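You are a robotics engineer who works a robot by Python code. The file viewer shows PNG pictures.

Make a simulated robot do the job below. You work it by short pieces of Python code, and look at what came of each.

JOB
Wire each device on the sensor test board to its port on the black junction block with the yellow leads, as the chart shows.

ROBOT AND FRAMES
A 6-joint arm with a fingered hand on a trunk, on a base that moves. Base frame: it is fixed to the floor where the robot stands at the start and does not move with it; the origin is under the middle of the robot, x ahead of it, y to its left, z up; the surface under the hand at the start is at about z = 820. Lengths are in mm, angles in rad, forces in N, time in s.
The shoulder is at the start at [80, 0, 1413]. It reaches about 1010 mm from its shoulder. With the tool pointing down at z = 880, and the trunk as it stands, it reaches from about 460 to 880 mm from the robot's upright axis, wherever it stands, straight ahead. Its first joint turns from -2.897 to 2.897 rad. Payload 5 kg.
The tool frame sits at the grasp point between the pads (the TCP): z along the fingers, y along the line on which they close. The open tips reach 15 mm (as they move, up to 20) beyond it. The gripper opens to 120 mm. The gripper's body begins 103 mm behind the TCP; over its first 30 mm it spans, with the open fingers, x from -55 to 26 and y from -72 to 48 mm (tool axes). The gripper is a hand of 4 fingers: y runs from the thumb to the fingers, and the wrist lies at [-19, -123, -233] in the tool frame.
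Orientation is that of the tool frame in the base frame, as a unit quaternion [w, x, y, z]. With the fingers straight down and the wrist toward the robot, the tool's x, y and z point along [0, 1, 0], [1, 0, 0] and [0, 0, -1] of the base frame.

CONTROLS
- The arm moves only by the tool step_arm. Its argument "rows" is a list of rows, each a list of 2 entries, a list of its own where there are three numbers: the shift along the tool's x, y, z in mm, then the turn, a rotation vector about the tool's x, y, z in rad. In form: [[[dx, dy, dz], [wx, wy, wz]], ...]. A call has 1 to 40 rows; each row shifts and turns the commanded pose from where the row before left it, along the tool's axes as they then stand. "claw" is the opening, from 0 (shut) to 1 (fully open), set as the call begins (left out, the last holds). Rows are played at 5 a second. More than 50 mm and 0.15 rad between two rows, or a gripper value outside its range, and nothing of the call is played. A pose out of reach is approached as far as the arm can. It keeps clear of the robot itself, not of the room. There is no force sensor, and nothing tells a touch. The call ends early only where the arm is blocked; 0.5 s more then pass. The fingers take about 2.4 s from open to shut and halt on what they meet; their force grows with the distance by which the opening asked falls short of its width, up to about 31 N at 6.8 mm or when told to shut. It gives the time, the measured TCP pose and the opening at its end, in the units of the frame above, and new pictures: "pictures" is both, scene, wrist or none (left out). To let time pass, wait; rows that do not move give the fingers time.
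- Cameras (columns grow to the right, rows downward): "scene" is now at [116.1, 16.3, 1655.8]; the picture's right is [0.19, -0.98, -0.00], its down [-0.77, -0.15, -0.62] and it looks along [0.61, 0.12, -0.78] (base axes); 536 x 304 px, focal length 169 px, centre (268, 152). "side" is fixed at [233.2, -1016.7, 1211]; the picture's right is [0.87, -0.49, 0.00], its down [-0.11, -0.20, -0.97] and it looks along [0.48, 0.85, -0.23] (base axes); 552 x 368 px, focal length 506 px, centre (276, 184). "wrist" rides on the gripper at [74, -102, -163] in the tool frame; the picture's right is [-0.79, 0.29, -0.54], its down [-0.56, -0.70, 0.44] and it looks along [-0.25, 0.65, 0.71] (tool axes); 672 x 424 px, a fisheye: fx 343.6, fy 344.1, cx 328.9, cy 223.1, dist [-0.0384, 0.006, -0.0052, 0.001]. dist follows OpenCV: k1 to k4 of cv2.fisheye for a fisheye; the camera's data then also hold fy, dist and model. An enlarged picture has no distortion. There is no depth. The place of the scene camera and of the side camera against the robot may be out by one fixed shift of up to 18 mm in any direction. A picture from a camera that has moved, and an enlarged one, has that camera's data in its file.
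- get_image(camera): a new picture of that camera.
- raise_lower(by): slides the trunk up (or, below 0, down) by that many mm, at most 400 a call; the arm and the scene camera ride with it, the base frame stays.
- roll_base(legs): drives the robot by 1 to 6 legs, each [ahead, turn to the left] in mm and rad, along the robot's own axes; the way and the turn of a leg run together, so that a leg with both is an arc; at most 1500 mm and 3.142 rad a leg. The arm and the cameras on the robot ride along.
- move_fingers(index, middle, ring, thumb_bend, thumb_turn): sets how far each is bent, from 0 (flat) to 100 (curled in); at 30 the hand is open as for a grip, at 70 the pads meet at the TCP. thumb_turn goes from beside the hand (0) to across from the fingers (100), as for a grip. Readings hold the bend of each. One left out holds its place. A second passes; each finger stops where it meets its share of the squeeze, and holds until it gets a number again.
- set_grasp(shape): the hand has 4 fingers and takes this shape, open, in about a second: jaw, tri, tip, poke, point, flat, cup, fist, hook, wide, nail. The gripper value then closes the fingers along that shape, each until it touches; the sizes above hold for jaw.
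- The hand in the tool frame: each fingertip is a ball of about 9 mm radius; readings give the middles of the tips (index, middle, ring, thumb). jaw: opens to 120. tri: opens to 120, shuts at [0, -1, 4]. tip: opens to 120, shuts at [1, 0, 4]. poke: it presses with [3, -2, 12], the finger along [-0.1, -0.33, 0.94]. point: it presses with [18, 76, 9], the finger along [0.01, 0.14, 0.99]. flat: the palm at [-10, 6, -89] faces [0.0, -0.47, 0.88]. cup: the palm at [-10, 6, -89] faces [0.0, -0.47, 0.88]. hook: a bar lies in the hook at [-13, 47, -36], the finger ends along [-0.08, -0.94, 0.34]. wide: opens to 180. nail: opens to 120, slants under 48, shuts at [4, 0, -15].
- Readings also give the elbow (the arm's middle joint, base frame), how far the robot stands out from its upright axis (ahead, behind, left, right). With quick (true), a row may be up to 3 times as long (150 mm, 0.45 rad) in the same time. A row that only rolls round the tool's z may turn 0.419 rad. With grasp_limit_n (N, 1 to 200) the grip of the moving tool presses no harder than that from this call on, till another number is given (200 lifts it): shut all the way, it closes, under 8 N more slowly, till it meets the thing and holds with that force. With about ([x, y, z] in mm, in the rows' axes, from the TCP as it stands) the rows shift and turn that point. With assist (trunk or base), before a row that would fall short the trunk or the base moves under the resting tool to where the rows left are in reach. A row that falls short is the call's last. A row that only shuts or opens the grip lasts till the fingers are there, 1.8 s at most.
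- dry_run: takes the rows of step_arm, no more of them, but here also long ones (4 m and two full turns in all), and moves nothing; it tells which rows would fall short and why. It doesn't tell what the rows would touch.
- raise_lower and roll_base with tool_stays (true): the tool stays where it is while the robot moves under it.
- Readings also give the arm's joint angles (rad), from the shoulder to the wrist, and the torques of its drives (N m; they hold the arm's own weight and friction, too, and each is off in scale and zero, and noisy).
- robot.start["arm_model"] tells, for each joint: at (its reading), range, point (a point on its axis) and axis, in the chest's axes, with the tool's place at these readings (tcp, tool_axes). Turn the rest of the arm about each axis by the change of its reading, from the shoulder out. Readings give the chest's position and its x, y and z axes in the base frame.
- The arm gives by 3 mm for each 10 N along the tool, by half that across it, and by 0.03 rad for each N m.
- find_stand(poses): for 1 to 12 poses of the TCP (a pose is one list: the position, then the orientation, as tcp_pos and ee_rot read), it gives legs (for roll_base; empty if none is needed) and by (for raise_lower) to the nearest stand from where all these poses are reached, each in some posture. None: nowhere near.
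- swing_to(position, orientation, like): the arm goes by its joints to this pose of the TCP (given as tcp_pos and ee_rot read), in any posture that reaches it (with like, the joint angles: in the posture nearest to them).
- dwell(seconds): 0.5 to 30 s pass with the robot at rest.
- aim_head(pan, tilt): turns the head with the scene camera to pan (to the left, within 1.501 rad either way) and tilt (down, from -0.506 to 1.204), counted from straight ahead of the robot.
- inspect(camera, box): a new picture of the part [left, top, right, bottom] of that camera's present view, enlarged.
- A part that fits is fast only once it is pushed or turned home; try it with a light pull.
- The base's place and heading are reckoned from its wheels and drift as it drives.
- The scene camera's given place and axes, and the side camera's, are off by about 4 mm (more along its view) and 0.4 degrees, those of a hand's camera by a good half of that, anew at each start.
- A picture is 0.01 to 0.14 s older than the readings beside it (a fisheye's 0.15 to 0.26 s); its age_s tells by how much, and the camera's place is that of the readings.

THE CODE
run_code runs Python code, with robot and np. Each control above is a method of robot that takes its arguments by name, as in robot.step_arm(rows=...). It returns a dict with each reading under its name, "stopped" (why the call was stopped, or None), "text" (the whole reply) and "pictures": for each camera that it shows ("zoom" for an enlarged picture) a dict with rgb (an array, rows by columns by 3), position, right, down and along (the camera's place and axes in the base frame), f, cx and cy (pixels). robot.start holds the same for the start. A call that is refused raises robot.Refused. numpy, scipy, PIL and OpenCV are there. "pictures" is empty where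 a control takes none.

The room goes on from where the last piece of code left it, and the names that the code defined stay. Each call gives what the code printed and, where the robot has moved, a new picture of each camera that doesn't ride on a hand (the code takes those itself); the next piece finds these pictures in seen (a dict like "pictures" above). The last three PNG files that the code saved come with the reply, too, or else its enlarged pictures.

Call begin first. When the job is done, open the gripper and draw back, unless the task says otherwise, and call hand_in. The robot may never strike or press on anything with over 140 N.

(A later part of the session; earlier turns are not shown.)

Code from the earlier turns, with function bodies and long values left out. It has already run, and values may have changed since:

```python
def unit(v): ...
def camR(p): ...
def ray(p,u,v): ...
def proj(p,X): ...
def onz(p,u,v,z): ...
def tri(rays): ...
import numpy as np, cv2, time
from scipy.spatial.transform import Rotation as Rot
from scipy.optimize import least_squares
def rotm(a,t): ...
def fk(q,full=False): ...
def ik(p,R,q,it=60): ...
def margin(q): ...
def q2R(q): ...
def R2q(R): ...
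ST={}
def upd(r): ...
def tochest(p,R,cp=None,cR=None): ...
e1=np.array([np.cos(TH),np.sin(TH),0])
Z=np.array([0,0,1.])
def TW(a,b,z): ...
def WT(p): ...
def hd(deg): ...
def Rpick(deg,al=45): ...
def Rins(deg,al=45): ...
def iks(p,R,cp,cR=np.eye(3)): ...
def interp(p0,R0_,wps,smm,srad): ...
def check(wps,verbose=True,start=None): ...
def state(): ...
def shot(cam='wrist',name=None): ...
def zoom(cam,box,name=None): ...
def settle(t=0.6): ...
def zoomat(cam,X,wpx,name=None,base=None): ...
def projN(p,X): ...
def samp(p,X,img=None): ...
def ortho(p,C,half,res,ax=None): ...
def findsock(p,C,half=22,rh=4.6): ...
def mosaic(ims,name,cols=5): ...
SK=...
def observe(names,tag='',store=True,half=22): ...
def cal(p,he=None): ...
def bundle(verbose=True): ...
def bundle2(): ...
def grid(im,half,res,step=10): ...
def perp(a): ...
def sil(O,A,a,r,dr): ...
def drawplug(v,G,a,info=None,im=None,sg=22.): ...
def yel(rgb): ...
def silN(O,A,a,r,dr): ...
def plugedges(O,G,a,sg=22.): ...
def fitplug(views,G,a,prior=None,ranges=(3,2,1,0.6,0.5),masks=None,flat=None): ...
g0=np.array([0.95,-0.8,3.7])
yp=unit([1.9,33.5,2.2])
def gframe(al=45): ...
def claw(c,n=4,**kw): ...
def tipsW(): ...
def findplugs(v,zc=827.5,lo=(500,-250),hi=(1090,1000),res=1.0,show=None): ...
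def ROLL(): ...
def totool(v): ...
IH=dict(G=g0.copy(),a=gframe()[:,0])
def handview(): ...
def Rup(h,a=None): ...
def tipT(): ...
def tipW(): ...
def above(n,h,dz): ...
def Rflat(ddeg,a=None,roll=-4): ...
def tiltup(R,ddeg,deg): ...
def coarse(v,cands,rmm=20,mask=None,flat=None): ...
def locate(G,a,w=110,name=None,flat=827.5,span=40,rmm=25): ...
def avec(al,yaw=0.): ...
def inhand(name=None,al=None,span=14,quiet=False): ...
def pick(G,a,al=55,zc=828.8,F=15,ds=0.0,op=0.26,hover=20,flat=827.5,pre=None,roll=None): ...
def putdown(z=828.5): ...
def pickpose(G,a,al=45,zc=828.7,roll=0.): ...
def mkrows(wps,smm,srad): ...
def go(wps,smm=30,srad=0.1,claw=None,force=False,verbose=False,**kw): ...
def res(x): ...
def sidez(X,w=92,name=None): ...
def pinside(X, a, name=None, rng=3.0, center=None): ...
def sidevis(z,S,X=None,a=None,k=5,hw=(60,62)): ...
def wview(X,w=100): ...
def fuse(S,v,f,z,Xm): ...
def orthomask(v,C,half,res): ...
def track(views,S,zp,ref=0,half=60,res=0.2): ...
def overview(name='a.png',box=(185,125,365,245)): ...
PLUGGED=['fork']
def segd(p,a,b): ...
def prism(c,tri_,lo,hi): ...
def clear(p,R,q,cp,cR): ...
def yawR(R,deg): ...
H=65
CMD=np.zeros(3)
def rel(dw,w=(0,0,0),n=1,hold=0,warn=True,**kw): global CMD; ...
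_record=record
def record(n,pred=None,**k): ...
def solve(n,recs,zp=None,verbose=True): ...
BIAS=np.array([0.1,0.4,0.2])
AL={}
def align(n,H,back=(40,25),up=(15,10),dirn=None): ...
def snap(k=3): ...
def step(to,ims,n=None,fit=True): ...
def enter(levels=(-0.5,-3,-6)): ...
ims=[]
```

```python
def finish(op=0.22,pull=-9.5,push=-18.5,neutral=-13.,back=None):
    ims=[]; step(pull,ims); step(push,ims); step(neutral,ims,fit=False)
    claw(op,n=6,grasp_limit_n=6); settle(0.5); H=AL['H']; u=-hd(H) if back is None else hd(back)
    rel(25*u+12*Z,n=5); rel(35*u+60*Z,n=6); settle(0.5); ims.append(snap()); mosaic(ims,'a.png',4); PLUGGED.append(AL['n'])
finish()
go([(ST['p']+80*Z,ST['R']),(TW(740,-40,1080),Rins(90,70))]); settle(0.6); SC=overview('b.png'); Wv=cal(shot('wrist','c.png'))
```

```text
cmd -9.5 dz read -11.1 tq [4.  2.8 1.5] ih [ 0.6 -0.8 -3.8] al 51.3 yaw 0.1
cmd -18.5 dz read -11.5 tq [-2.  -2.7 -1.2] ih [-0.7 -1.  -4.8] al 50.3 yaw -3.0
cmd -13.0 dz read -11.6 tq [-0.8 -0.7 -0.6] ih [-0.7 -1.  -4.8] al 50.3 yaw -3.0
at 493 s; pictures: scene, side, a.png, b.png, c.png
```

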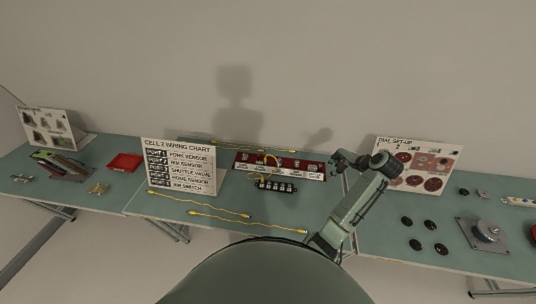

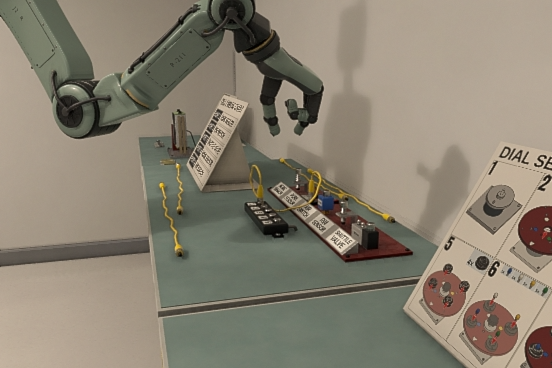

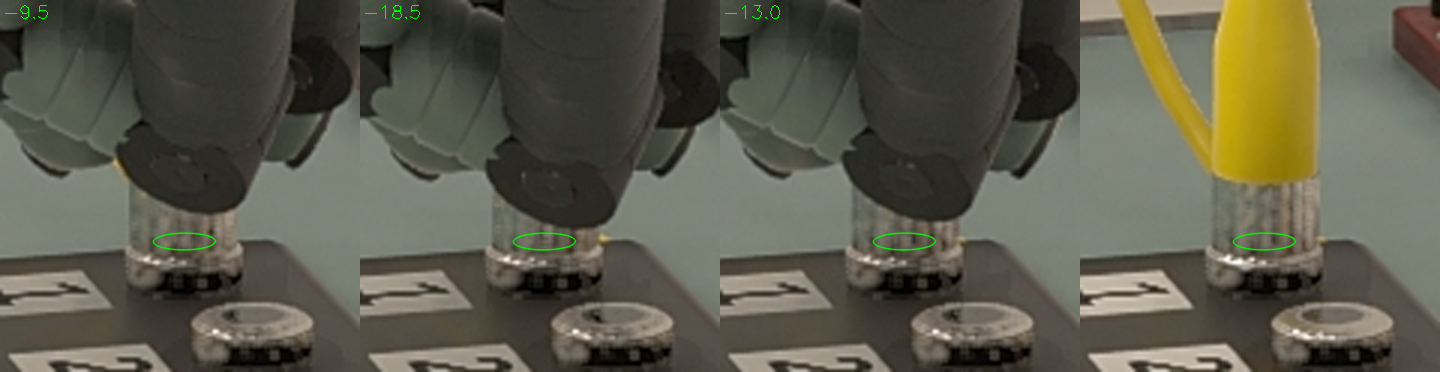

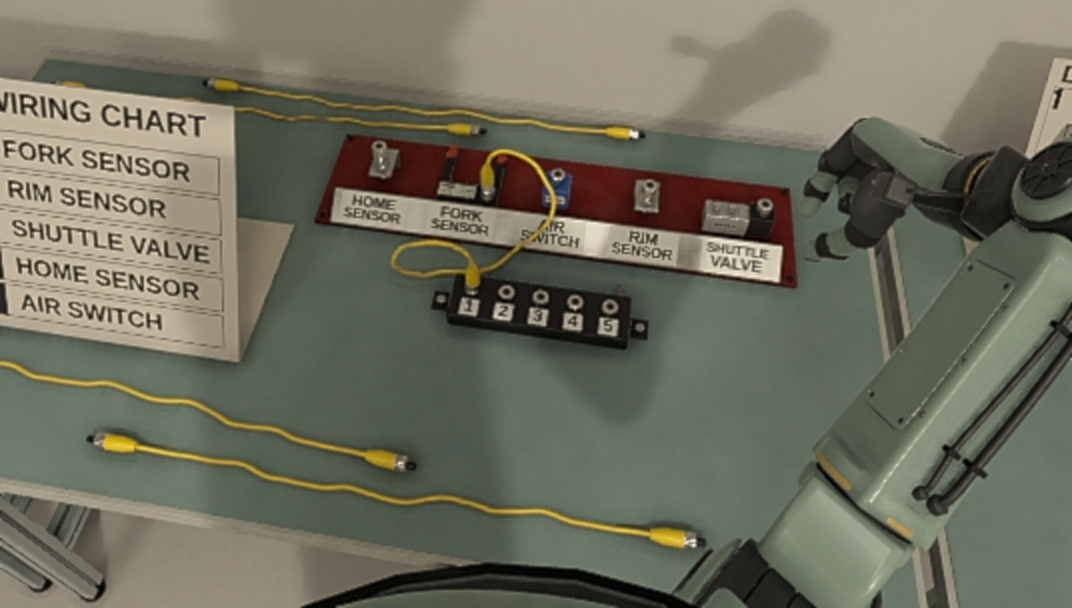

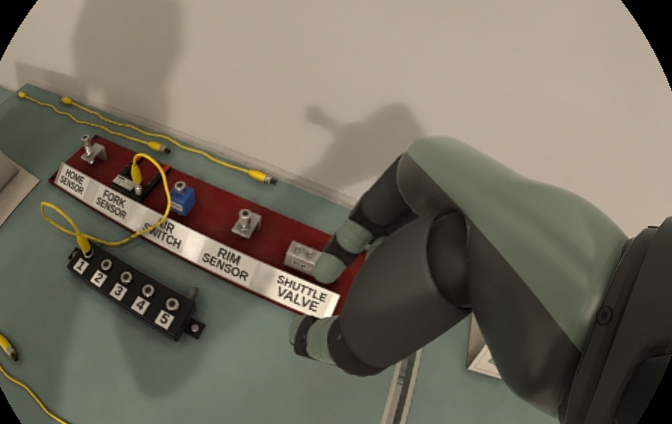

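```python
def o2(u,v,z=827.5,zz=None): return onz(zz or SC,(u+.5)/2-.5,(v+.5)/2-.5,z)
for n,uv in dict(p1=(472,287),p2=(506,292),p5=(610,306)).items(): print(n,WT(o2(*uv,851)-SK[n]))
dS=np.mean([o2(*uv,851)-SK[n] for n,uv in dict(p2=(506,292),p5=(610,306)).items()],0)
for n,uv in dict(B2=(672,537),B1=(115,442),A2=(386,459),D2=(620,132),D1=(222,86),E2=(460,129),E1=(70,85)).items(): print(n,WT(o2(*uv)-dS))
r=upd(robot.raise_lower(by=85)); state()
for G in (o2(672,537)-dS,o2(386,459)-dS):
  for al in (55,40):
    p,R=pickpose(G,hd(-92),al=al,roll=-4); wps=[(TW(650,0,1000),Rpick(-90,20)),(p+60*Z,R),(p,R)]; check(wps); print(robot.dry_run(rows=mkrows(wps,50,.15))['text'][:200])
```

```text
p1 [5.49  5.778 0.332]
p2 [4.974 5.319 0.436]
p5 [5.33  4.275 0.088]
B2 [535.378  46.086 827.238]
B1 [550.747 629.292 827.238]
A2 [572.139 341.767 827.238]
D2 [1062.517  120.866  827.238]
D1 [1073.564  701.794  827.238]
E2 [1037.704  342.693  827.238]
E1 [1045.243  923.075  827.238]
t 494.9 TCP(table) [ 741.6  -41.  1165. ] open 26.9 q [ 0.646  0.436  1.78   0.639 -1.78  -0.258] chest z 1557.0 tips [0.5, 23.5, 4.5] [-0.4, -24.2, 2.7]
check: err 0.000 jump 0.15 |q6|min 0.93 margin [2.24 0.76 0.52 1.59 0.25 2.34] q [-0.33 -0.32  1.45 -1.27 -1.02  0.66] {'table': (-1, 'idx')}
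would fall short: row 8, 9, 10 (row 8: the arm would meet the robot's body; short by 28.0 mm and 0.105 rad; no clear posture reaches the last pose from here; it does with the base -100.0 mm ahead and 
check: err 0.000 jump 0.12 |q6|min 0.80 margin [2.24 0.72 0.52 1.89 0.25 2.52] q [-0.11 -0.38  1.63 -0.97 -0.8   0.45] {'table': (-1, 'idx')}
would fall short: row 7, 8, 9 (row 7: the arm would meet the robot's body; short by 12.0 mm and 0.017 rad; no clear posture reaches the last pose from here; it does with the base -100.0 mm ahead and 0
check: err 0.000 jump 0.13 |q6|min 1.13 margin [1.85 0.92 0.52 1.81 0.25 2.04] q [-1.02  0.26  0.82 -1.04 -1.57  0.96] {'table': (-1, 'idx')}
every row is in reach
fingertips at the last pose, as now bent (base frame): [[654.0, 201.0, 828.0], [636.0, 249.0, 873.0], [631.0, 247.0, 896.0], [609.0, 213.0, 829.0]]
check: err 0.000 jump 0.09 |q6|min 1.14 margin [1.91 0.91 0.52 1.94 0.25 2.07] q [-0.95  0.09  1.19 -0.92 -1.48  0.93] {'table': (-1, 'idx')}
every row is in reach
fingertips at the last pose, as now bent (base frame): [[654.0, 201.0, 828.0], [633.0, 237.0, 882.0], [627.0, 228.0, 903.0], [609.0, 213.0, 829.0]]
at 495 s; pictures: scene, side
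```

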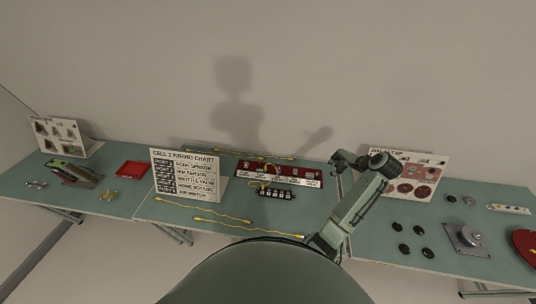

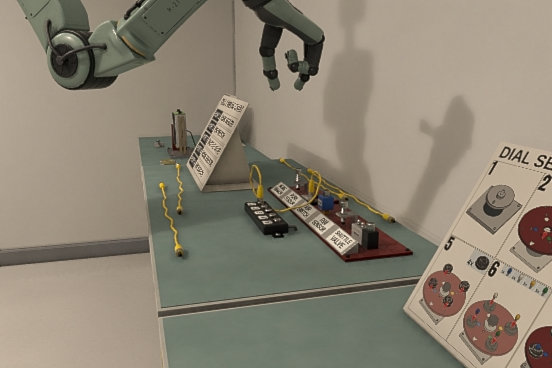

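```python
G=TW(572,342,827.5); p,R=pickpose(G,hd(-95),al=48,roll=-4)
go([(TW(640,100,1080),Rpick(-90,20)),(p+55*Z,R)],verbose=True,claw=0.26); settle(0.6)
G,a,im,_=locate(G,hd(-95),name='b.png',w=130)
ims=pick(G,a); mosaic([cv2.resize(i,None,fx=.7,fy=.7) for i in ims],'a.png',3)
```

```text
check: err 0.000 jump 0.12 |q6|min 1.43 margin [1.88 0.97 0.29 1.88 0.24 2.2 ] q [-0.98  0.13  1.24 -0.98 -1.67  0.8 ] {'table': (54, 'idx')}
plug [571.9 337.2 828.2] dir -95.3 sc 80 [10, 10, 18, 18, 21, 8] 0.047
plug [572.1 338.8 827.6] dir -95.0 sc 76 [10, 1, 18, 8, 21, 8] 0.033
down [[596.4, 333.8, 829.4], [547.6, 338.6, 829.4]] [-0.37, 15.82, 0.29, 5.96, -0.86, -0.97, 0.05]
inhand G [ 4.15 -0.7   4.78] rel g0 (along,y,up) [-1.   0.4 -3.2] alpha 54.6 yaw -0.8 [10, 10, 14, 14, 0, 8] 0.021 open 5.2
inhand G [ 4.38 -0.43  4.98] rel g0 (along,y,up) [-0.9  0.6 -3.5] alpha 55.0 yaw 1.2 [10, 10, 12, 15, 0, 8] 0.022 open 3.5
at 512 s; pictures: scene, side, b.png, a.png
```

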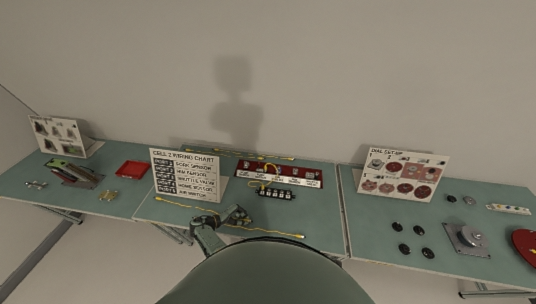

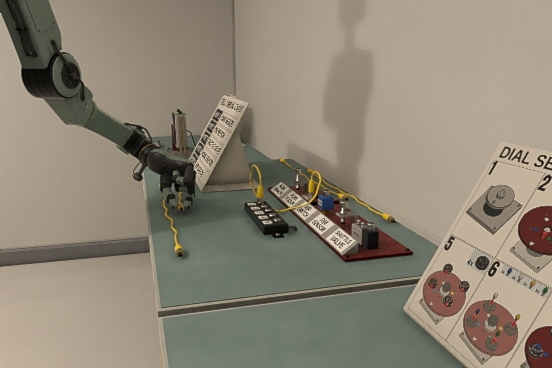

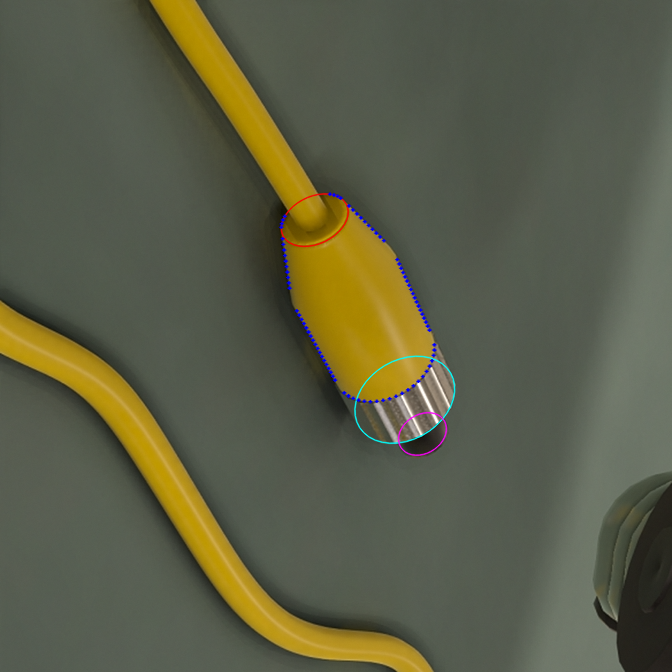

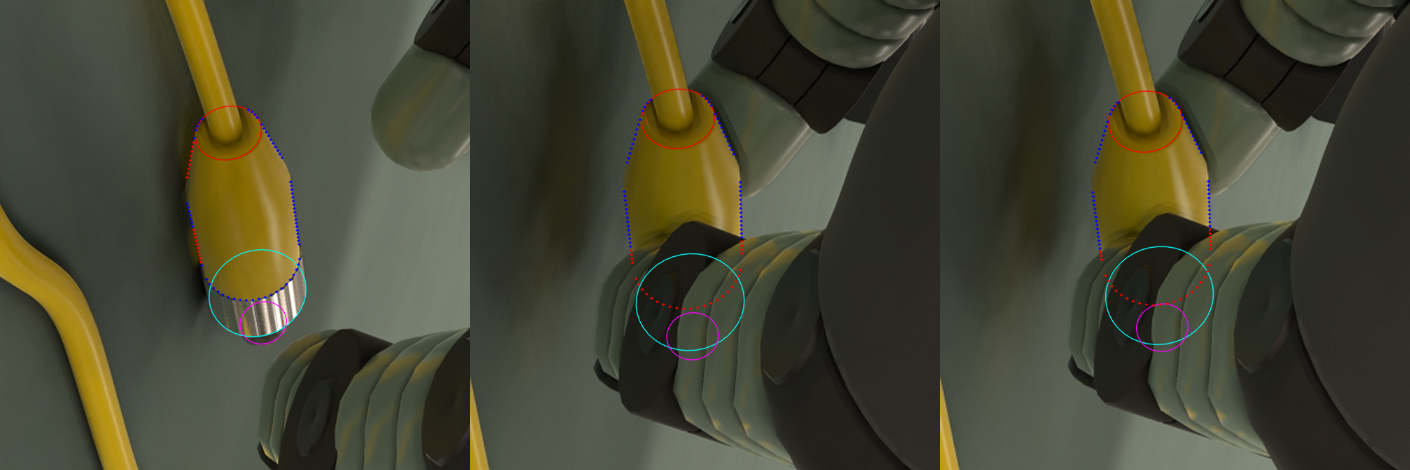

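```python
Rb=Rflat(-90)
go([(TW(600,300,900),Rb),(TW(650,50,960),tiltup(Rb,-90,8)),(TW(660,-170,1000),tiltup(Rb,-90,12))],smm=15,srad=0.05,verbose=True); settle(0.6); za=zoom('scene',[165,130,365,250])
go([(TW(660,-150,1200),tiltup(Rb,-90,35)),(TW(650,-60,1380),tiltup(Rb,-90,50)),(TW(650,0,1430),tiltup(Rb,-90,55))],smm=12,srad=0.05,verbose=True); settle(1); inhand(); zb=zoom('scene',[165,130,365,250])
mosaic([za['rgb'],zb['rgb']],'a.png',2)
```

```text
check: err 0.000 jump 0.12 |q6|min 0.56 margin [1.89 0.99 0.88 1.65 0.39 2.14] q [ 0.39 -0.09  1.65 -0.97 -0.56 -0.26] {'table': (24, 'idx')}
check: err 0.000 jump 0.05 |q6|min 0.58 margin [2.49 1.03 0.21 1.46 0.99 2.02] q [-0.19  0.01  2.36 -1.4  -1.02 -0.98] {}
inhand G [5.27 0.46 5.71] rel g0 (along,y,up) [-1.1  1.6 -4.5] alpha 51.7 yaw -2.0 [10, 10, 12, 14, 0, 6] 0.02 open 3.4
at 531 s; pictures: scene, side, a.png
```

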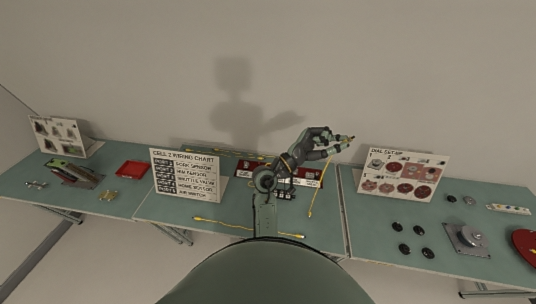

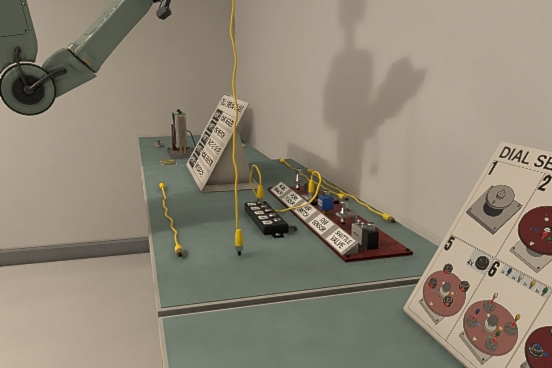

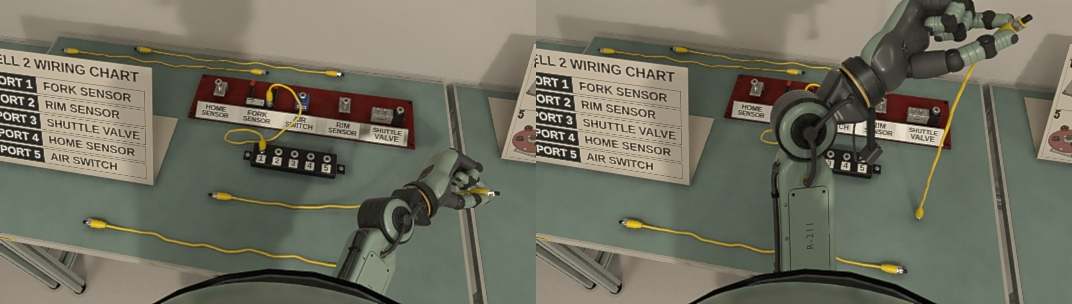

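```python
Rh=tiltup(Rb,-90,55)
go([(TW(625,-130,1440),Rh)],smm=5,verbose=True); settle(10)
rear=ST['p']+ST['R']@(IH['G']-22*IH['a']); print(WT(rear))
z=sidez(np.r_[rear[:2],850],name='a.png'); SC=overview('b.png'); print(proj(z,np.r_[rear[:2],820]),proj(z,np.r_[rear[:2],850]))
```

```text
check: err 0.000 jump 0.07 |q6|min 0.76 margin [2.61 1.14 0.14 1.53 1.03 1.82] q [ 0.25 -0.01  2.42 -0.95 -0.76 -1.18] {}
[ 626.847 -126.69  1417.831]
[277.646 277.513] [275.987 183.983]
at 549 s; pictures: scene, side, a.png, b.png
```

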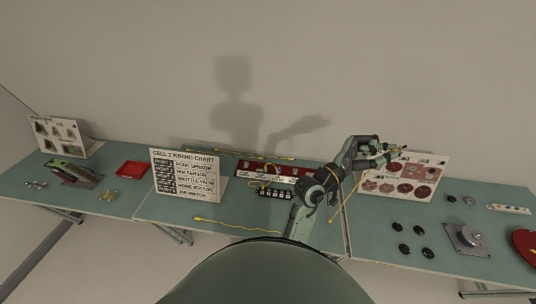

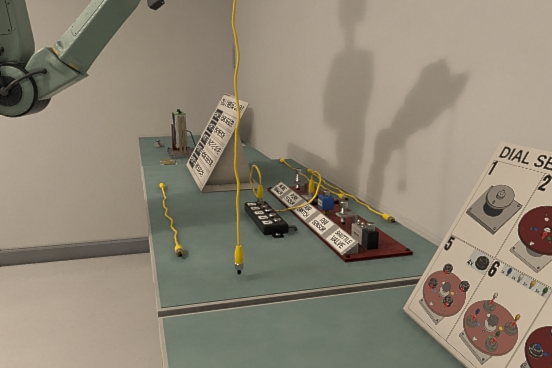

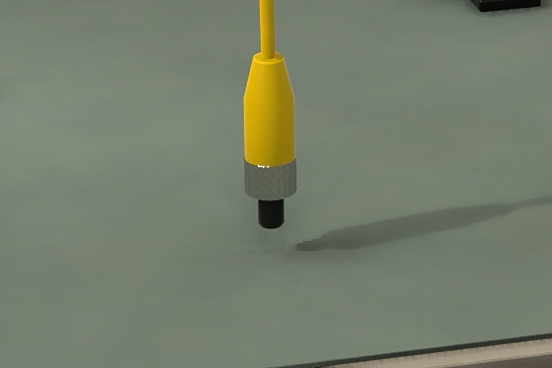

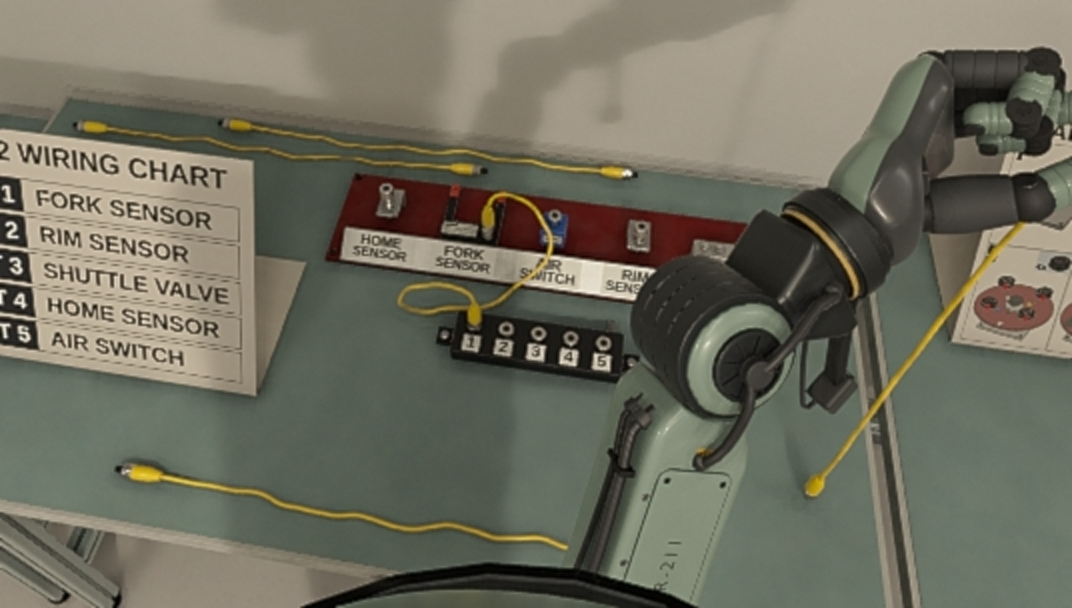

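```python
P0_=ST['p'].copy(); u=hd(60)
def laypath(P0_,u,drop,Rh): return [(P0_+u*r-Z*(drop+d),Rh) for r,d in ((0,-1),(12,2.5),(40,7),(80,16),(140,38),(210,80))]
go(laypath(P0_,u,9,Rh),smm=4,verbose=True); settle(1); z=sidez(TW(640,-90,850),120,name='a.png'); SC=overview('b.png'); inhand();
```

```text
check: err 0.000 jump 0.06 |q6|min 0.74 margin [2.58 1.12 0.16 1.23 0.93 1.85] q [-0.28  0.11  1.97 -1.63 -1.07 -0.64] {}
inhand G [5.61 0.   5.86] rel g0 (along,y,up) [-1.3  1.2 -4.9] alpha 50.2 yaw -2.7 [10, 10, 13, 14, 0, 7] 0.025 open 3.9
at 563 s; pictures: scene, side, a.png, b.png
```

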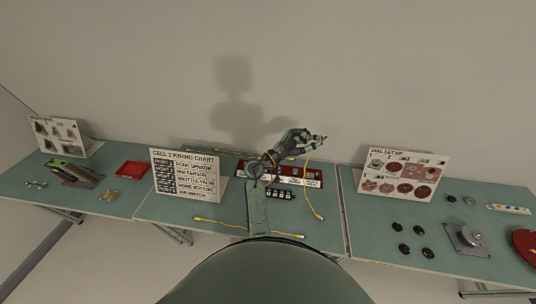

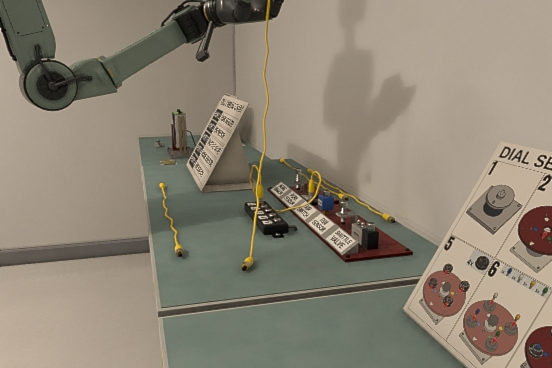

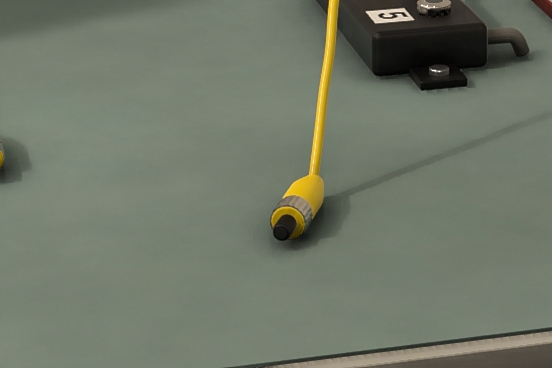

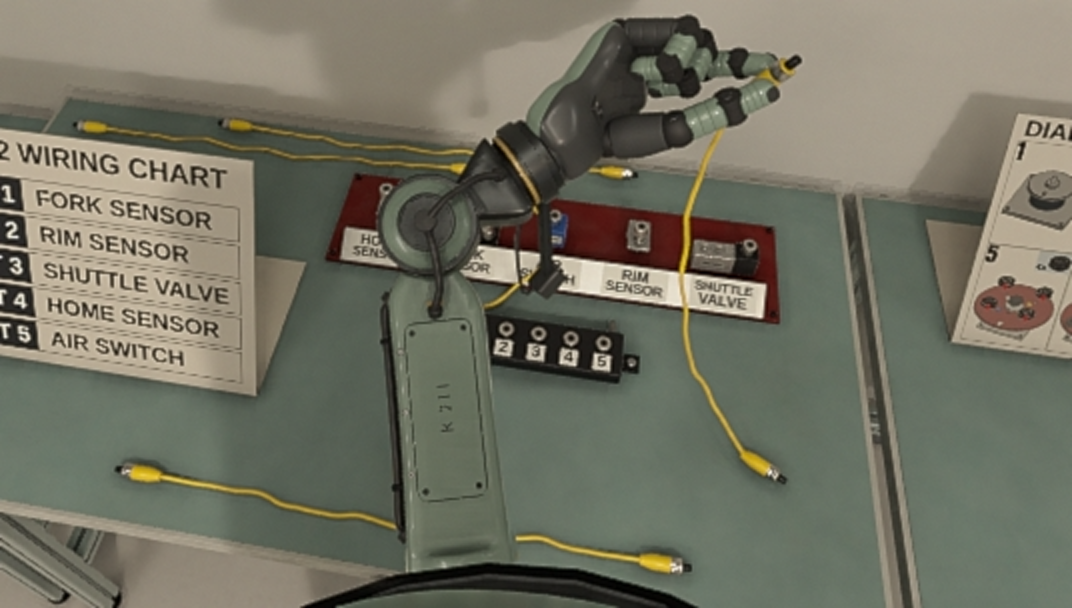

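```python
r=upd(robot.raise_lower(by=-180,tool_stays=True)); settle(0.5); state()
H=85; p,R=above('rim',H,50); pS=p-40*hd(H)
go([(TW(840,70,1230),tiltup(Rb,-90,20)),(TW(890,70,1130),Rpick(-90,15)),(TW(910,60,1060),Rins(90,70)),(pS+25*Z,R),(pS,R)],smm=12,srad=0.05,verbose=True); settle(0.8); inhand(); shot('wrist','a.png'); sidez(SK['rim']+20*Z,name='b.png');
```

```text
t 567.1 TCP(table) [ 730.    51.4 1350.6] open 4.9 q [-0.284  0.393  2.204 -1.368 -1.119 -1.218] chest z 1378.0 tips [1.6, 14.2, 6.0] [0.3, -13.8, 3.5]
check: err 0.000 jump 0.08 |q6|min 1.17 margin [2.41 1.39 0.4  1.51 0.2  1.83] q [ 0.45  0.61  1.26  0.78 -1.3  -0.06] {}
inhand G [5.77 0.18 6.41] rel g0 (along,y,up) [-1.4  1.4 -5.3] alpha 46.6 yaw -1.8 [8, 10, 12, 14, 0, 7] 0.014 open 3.1
at 581 s; pictures: scene, side, a.png, b.png
```

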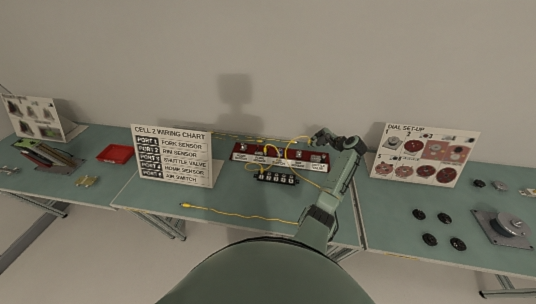

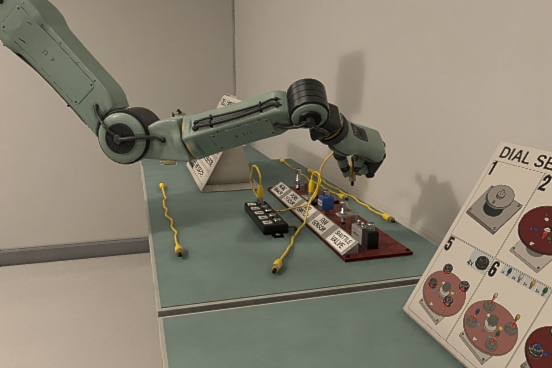

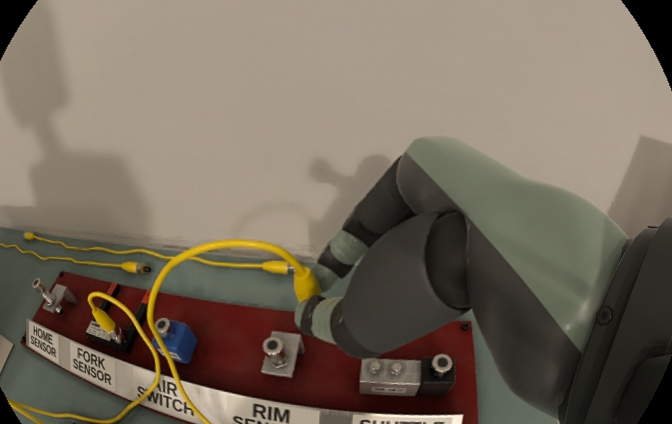

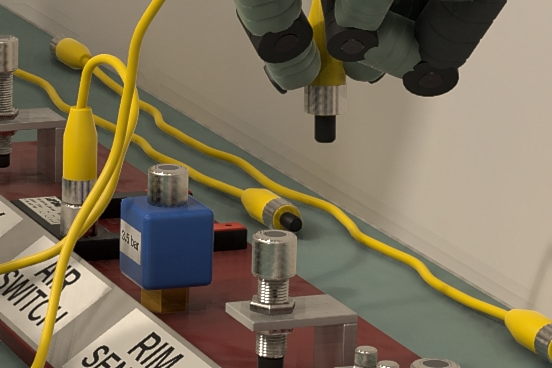

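```python
align('rim',H)
```

```text
0 tip-S [ -0.24 -39.39  14.96] cmd [ -0.9 -38.7  14.5] sock True side 0.84 res 0.11 feat 0 al 46.7 [8, 10, 12, 13, 0, 7] dtip [0.  0.1 0.1] axis [-0.012  0.008]
1 tip-S [  0.65 -23.91   9.29] cmd [  0.4 -23.8   9.5] sock True side 0.66 res 0.19 feat 0 al 46.5 [8, 10, 13, 13, 0, 8] dtip [-0. -0.  0.] axis [-0.015  0.006]
2 tip-S [-0.27  0.07  3.73] cmd [-0.3  0.1  3.7] sock False side 0.80 res 0.02 feat 0 al 46.4 [8, 10, 12, 13, 0, 7] dtip [ 0.  -0.  -0.1] axis [-0.014  0.004]
  bias [0.07 0.92 0.06] depth 0.97 cost/obs 10.79
at 587 s; pictures: scene, side, a.png
```

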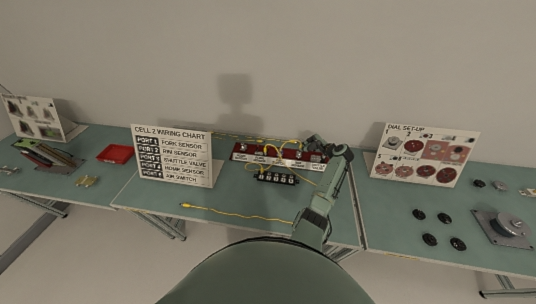

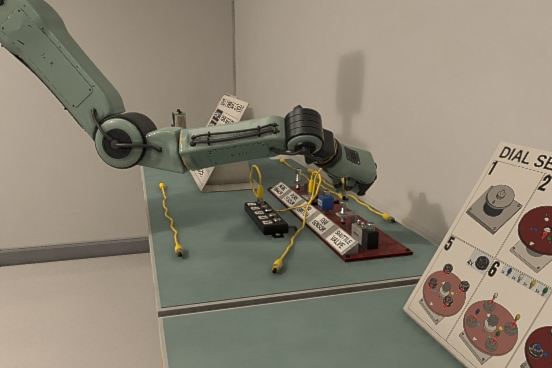

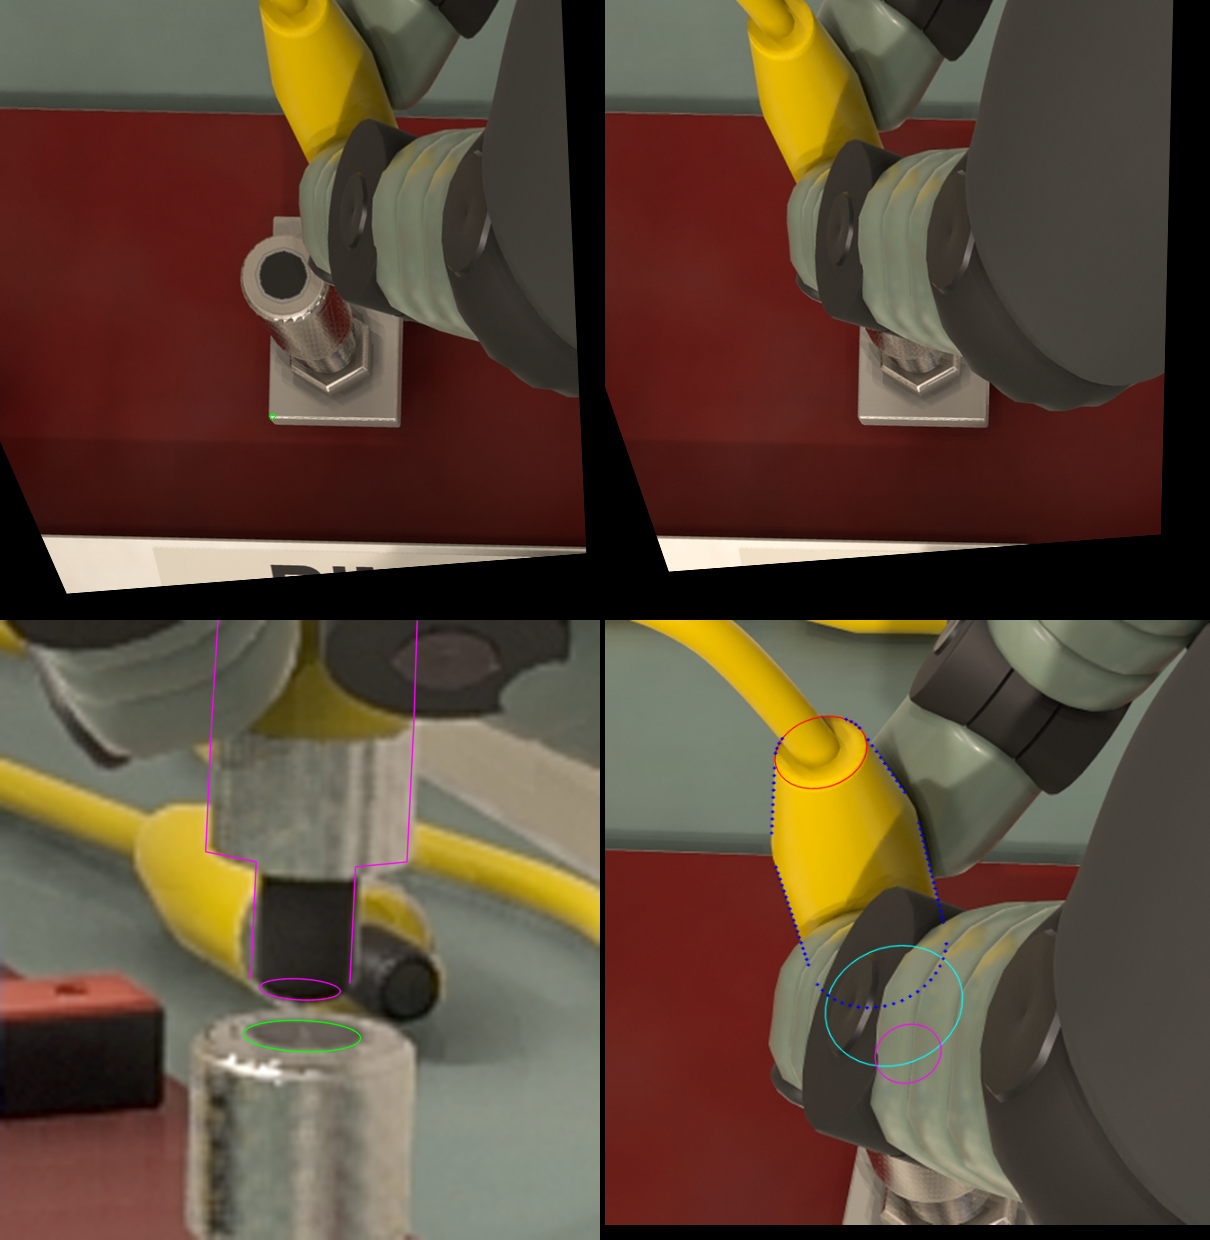

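```python
AL['T']=AL['T']+0.35*e1
enter()
```

```text
cmd -0.5 dz read 0.0 tq [-1.  -0.3 -0. ] ih [-1.8  1.3 -5.5] al 46.3 yaw -2.9
cmd -3.0 dz read -2.1 tq [-2.  -1.1 -0.2] ih [-2.4  1.  -5.6] al 46.8 yaw -2.0
cmd -6.0 dz read -4.1 tq [-3.4 -1.6 -0.6] ih [-2.7  1.3 -5.7] al 46.7 yaw -2.1
at 592 s; pictures: scene, side, a.png
```

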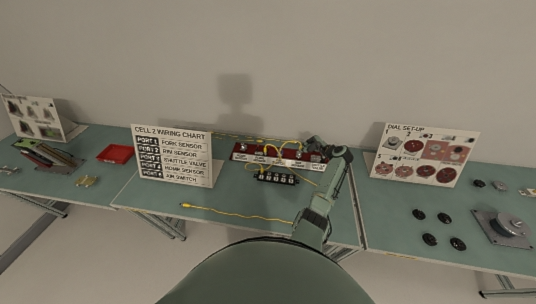

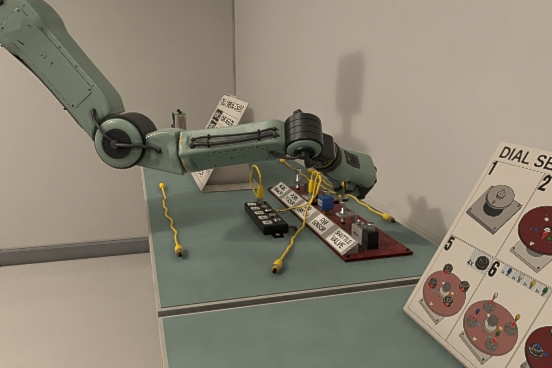

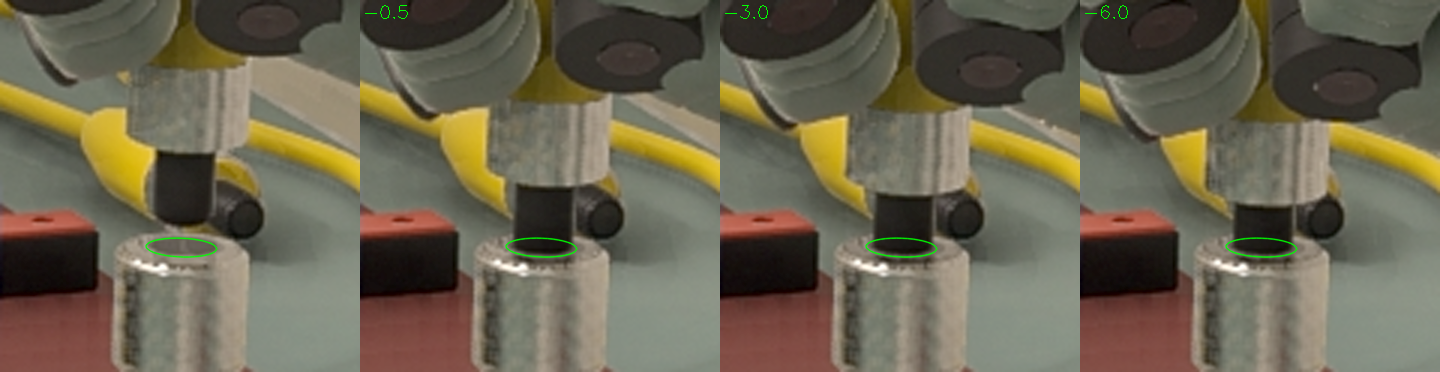

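```python
ims=[]
for l in (-10,-14,-17.5,-20.5): step(l,ims)
mosaic(ims,'a.png',4)
```

```text
cmd -10.0 dz read -6.5 tq [-5.6 -2.5 -0.8] ih [-2.9  1.4 -5.7] al 47.3 yaw -2.5
cmd -14.0 dz read -8.8 tq [-7.6 -4.9 -0.9] ih [-3.7  1.1 -6.2] al 47.5 yaw -2.5
cmd -17.5 dz read -12.9 tq [-7.2 -4.  -0.8] ih [-3.6  1.2 -6.3] al 46.7 yaw -2.3
cmd -20.5 dz read -12.0 tq [-9.5 -5.4 -1.2] ih [-4.1  1.2 -6.3] al 46.8 yaw -1.8
at 598 s; pictures: scene, side, a.png
```

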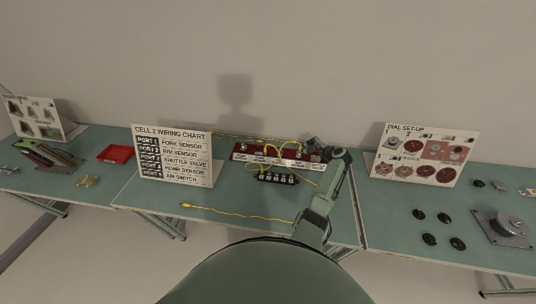

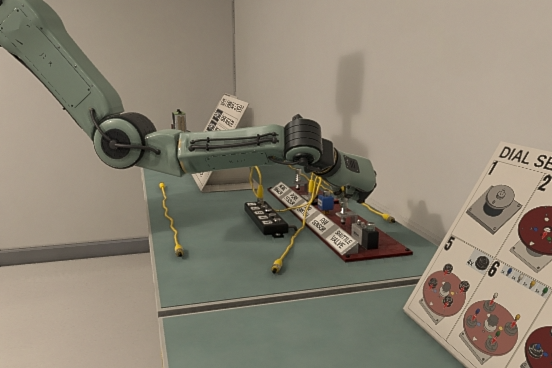

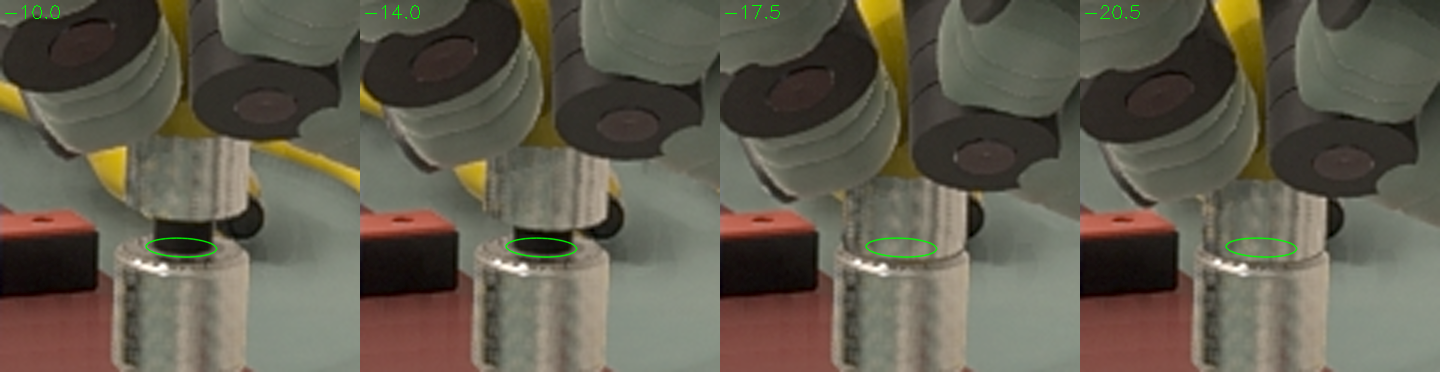

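```python
finish(pull=-10.5,push=-19.5)
go([(ST['p']+70*Z,ST['R']),(TW(740,-60,1080),Rins(90,70))]); r=upd(robot.raise_lower(by=120,tool_stays=True)); settle(0.6); SC=overview('b.png'); Wv=cal(shot('wrist','c.png'))
```

```text
cmd -10.5 dz read -11.4 tq [ 0.8 -0.2  0.2] ih [-2.5  0.8 -5.5] al 45.8 yaw -1.2
cmd -19.5 dz read -12.7 tq [-6.8 -4.4 -0.4] ih [-3.4  1.3 -6. ] al 46.2 yaw -2.4
cmd -13.0 dz read -11.1 tq [-1.  -1.2  0.3] ih [-3.4  1.3 -6. ] al 46.2 yaw -2.4
at 616 s; pictures: scene, side, a.png, b.png, c.png
```

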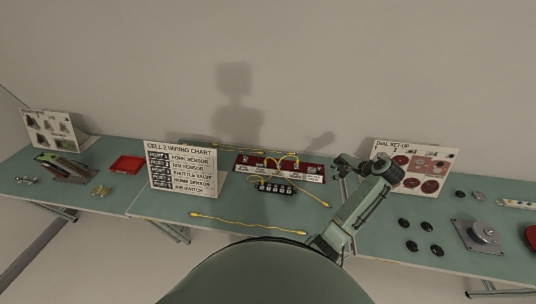

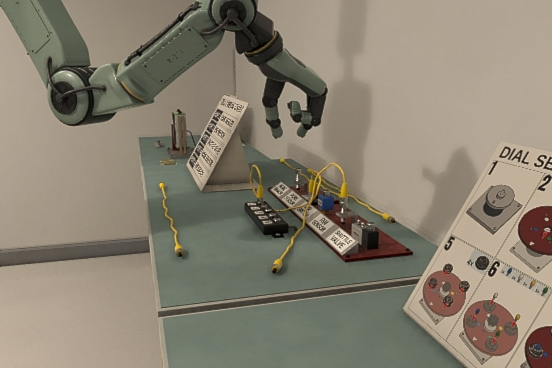

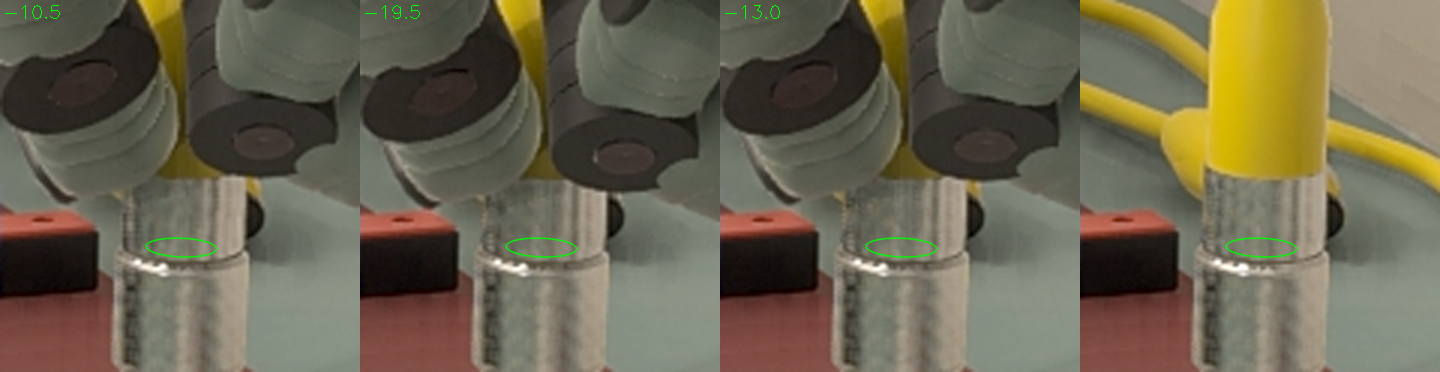

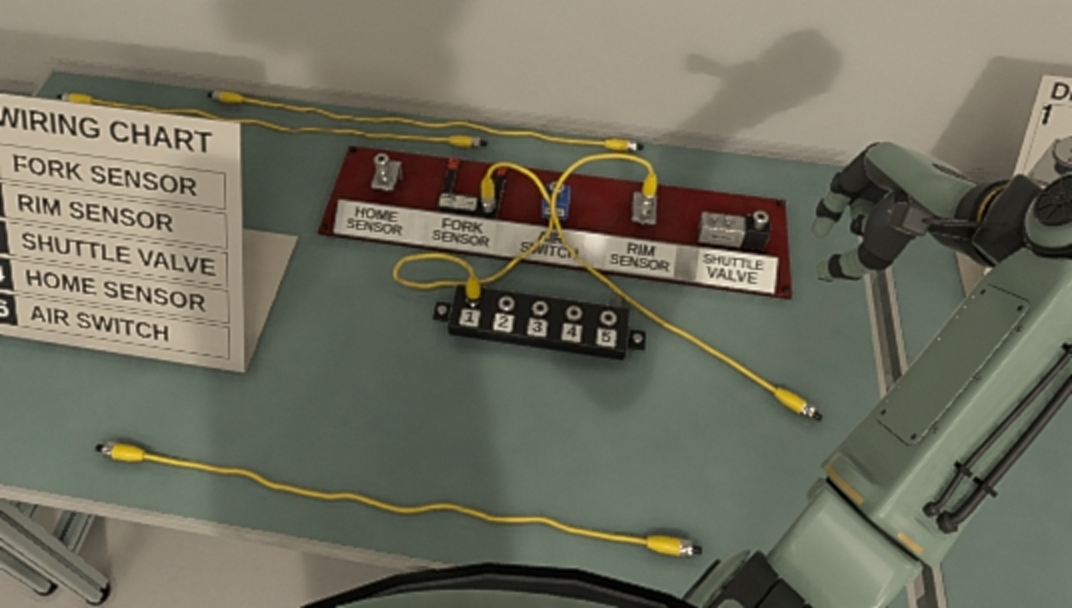

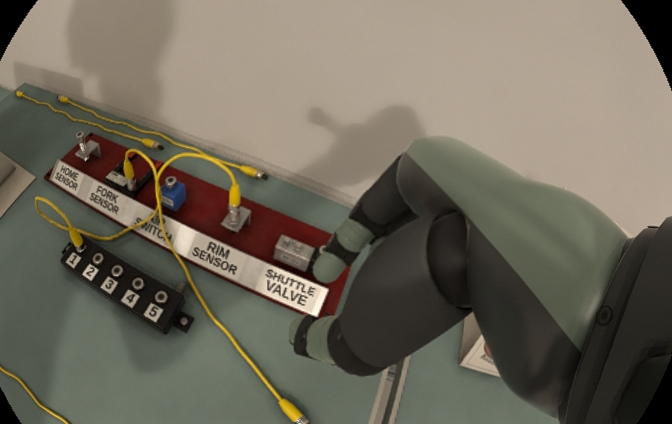

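```python
G=o2(793,402)-dS; print(WT(G)); p,R=pickpose(G,hd(-113),al=48,roll=-4)
go([(p+130*Z,Rpick(-105,25)),(p+55*Z,R)],verbose=True,claw=0.26); settle(0.6)
G,a,im,_=locate(G,hd(-113),name='b.png',w=130)
ims=pick(G,a); mosaic([cv2.resize(i,None,fx=.7,fy=.7) for i in ims],'a.png',3)
```

```text
[705.79  -91.113 827.238]
check: err 0.000 jump 0.11 |q6|min 1.10 margin [2.2  1.25 0.69 1.91 0.3  2.62] q [ 0.13  0.14  1.42 -0.95 -1.1   0.21] {'table': (54, 'idx')}
plug [706.4 -91.8 828.5] dir -117.9 sc 79 [10, 10, 18, 18, 21, 8] 0.045
plug [707.3 -89.8 827.4] dir -117.5 sc 81 [10, 10, 18, 18, 21, 8] 0.033
down [[729.4, -102.0, 828.3], [685.2, -79.9, 828.5]] [-0.21, 17.23, 0.82, 8.4, -1.03, -0.29, 0.07]
inhand G [ 4.02 -1.94  5.37] rel g0 (along,y,up) [-0.4 -0.9 -3.6] alpha 55.1 yaw -1.1 [10, 10, 11, 12, 0, 8] 0.021 open 4.3
inhand G [ 4.36 -1.61  5.44] rel g0 (along,y,up) [-0.5 -0.5 -3.9] alpha 55.3 yaw -0.7 [10, 10, 12, 13, 0, 8] 0.017 open 3.8
at 631 s; pictures: scene, side, b.png, a.png
```

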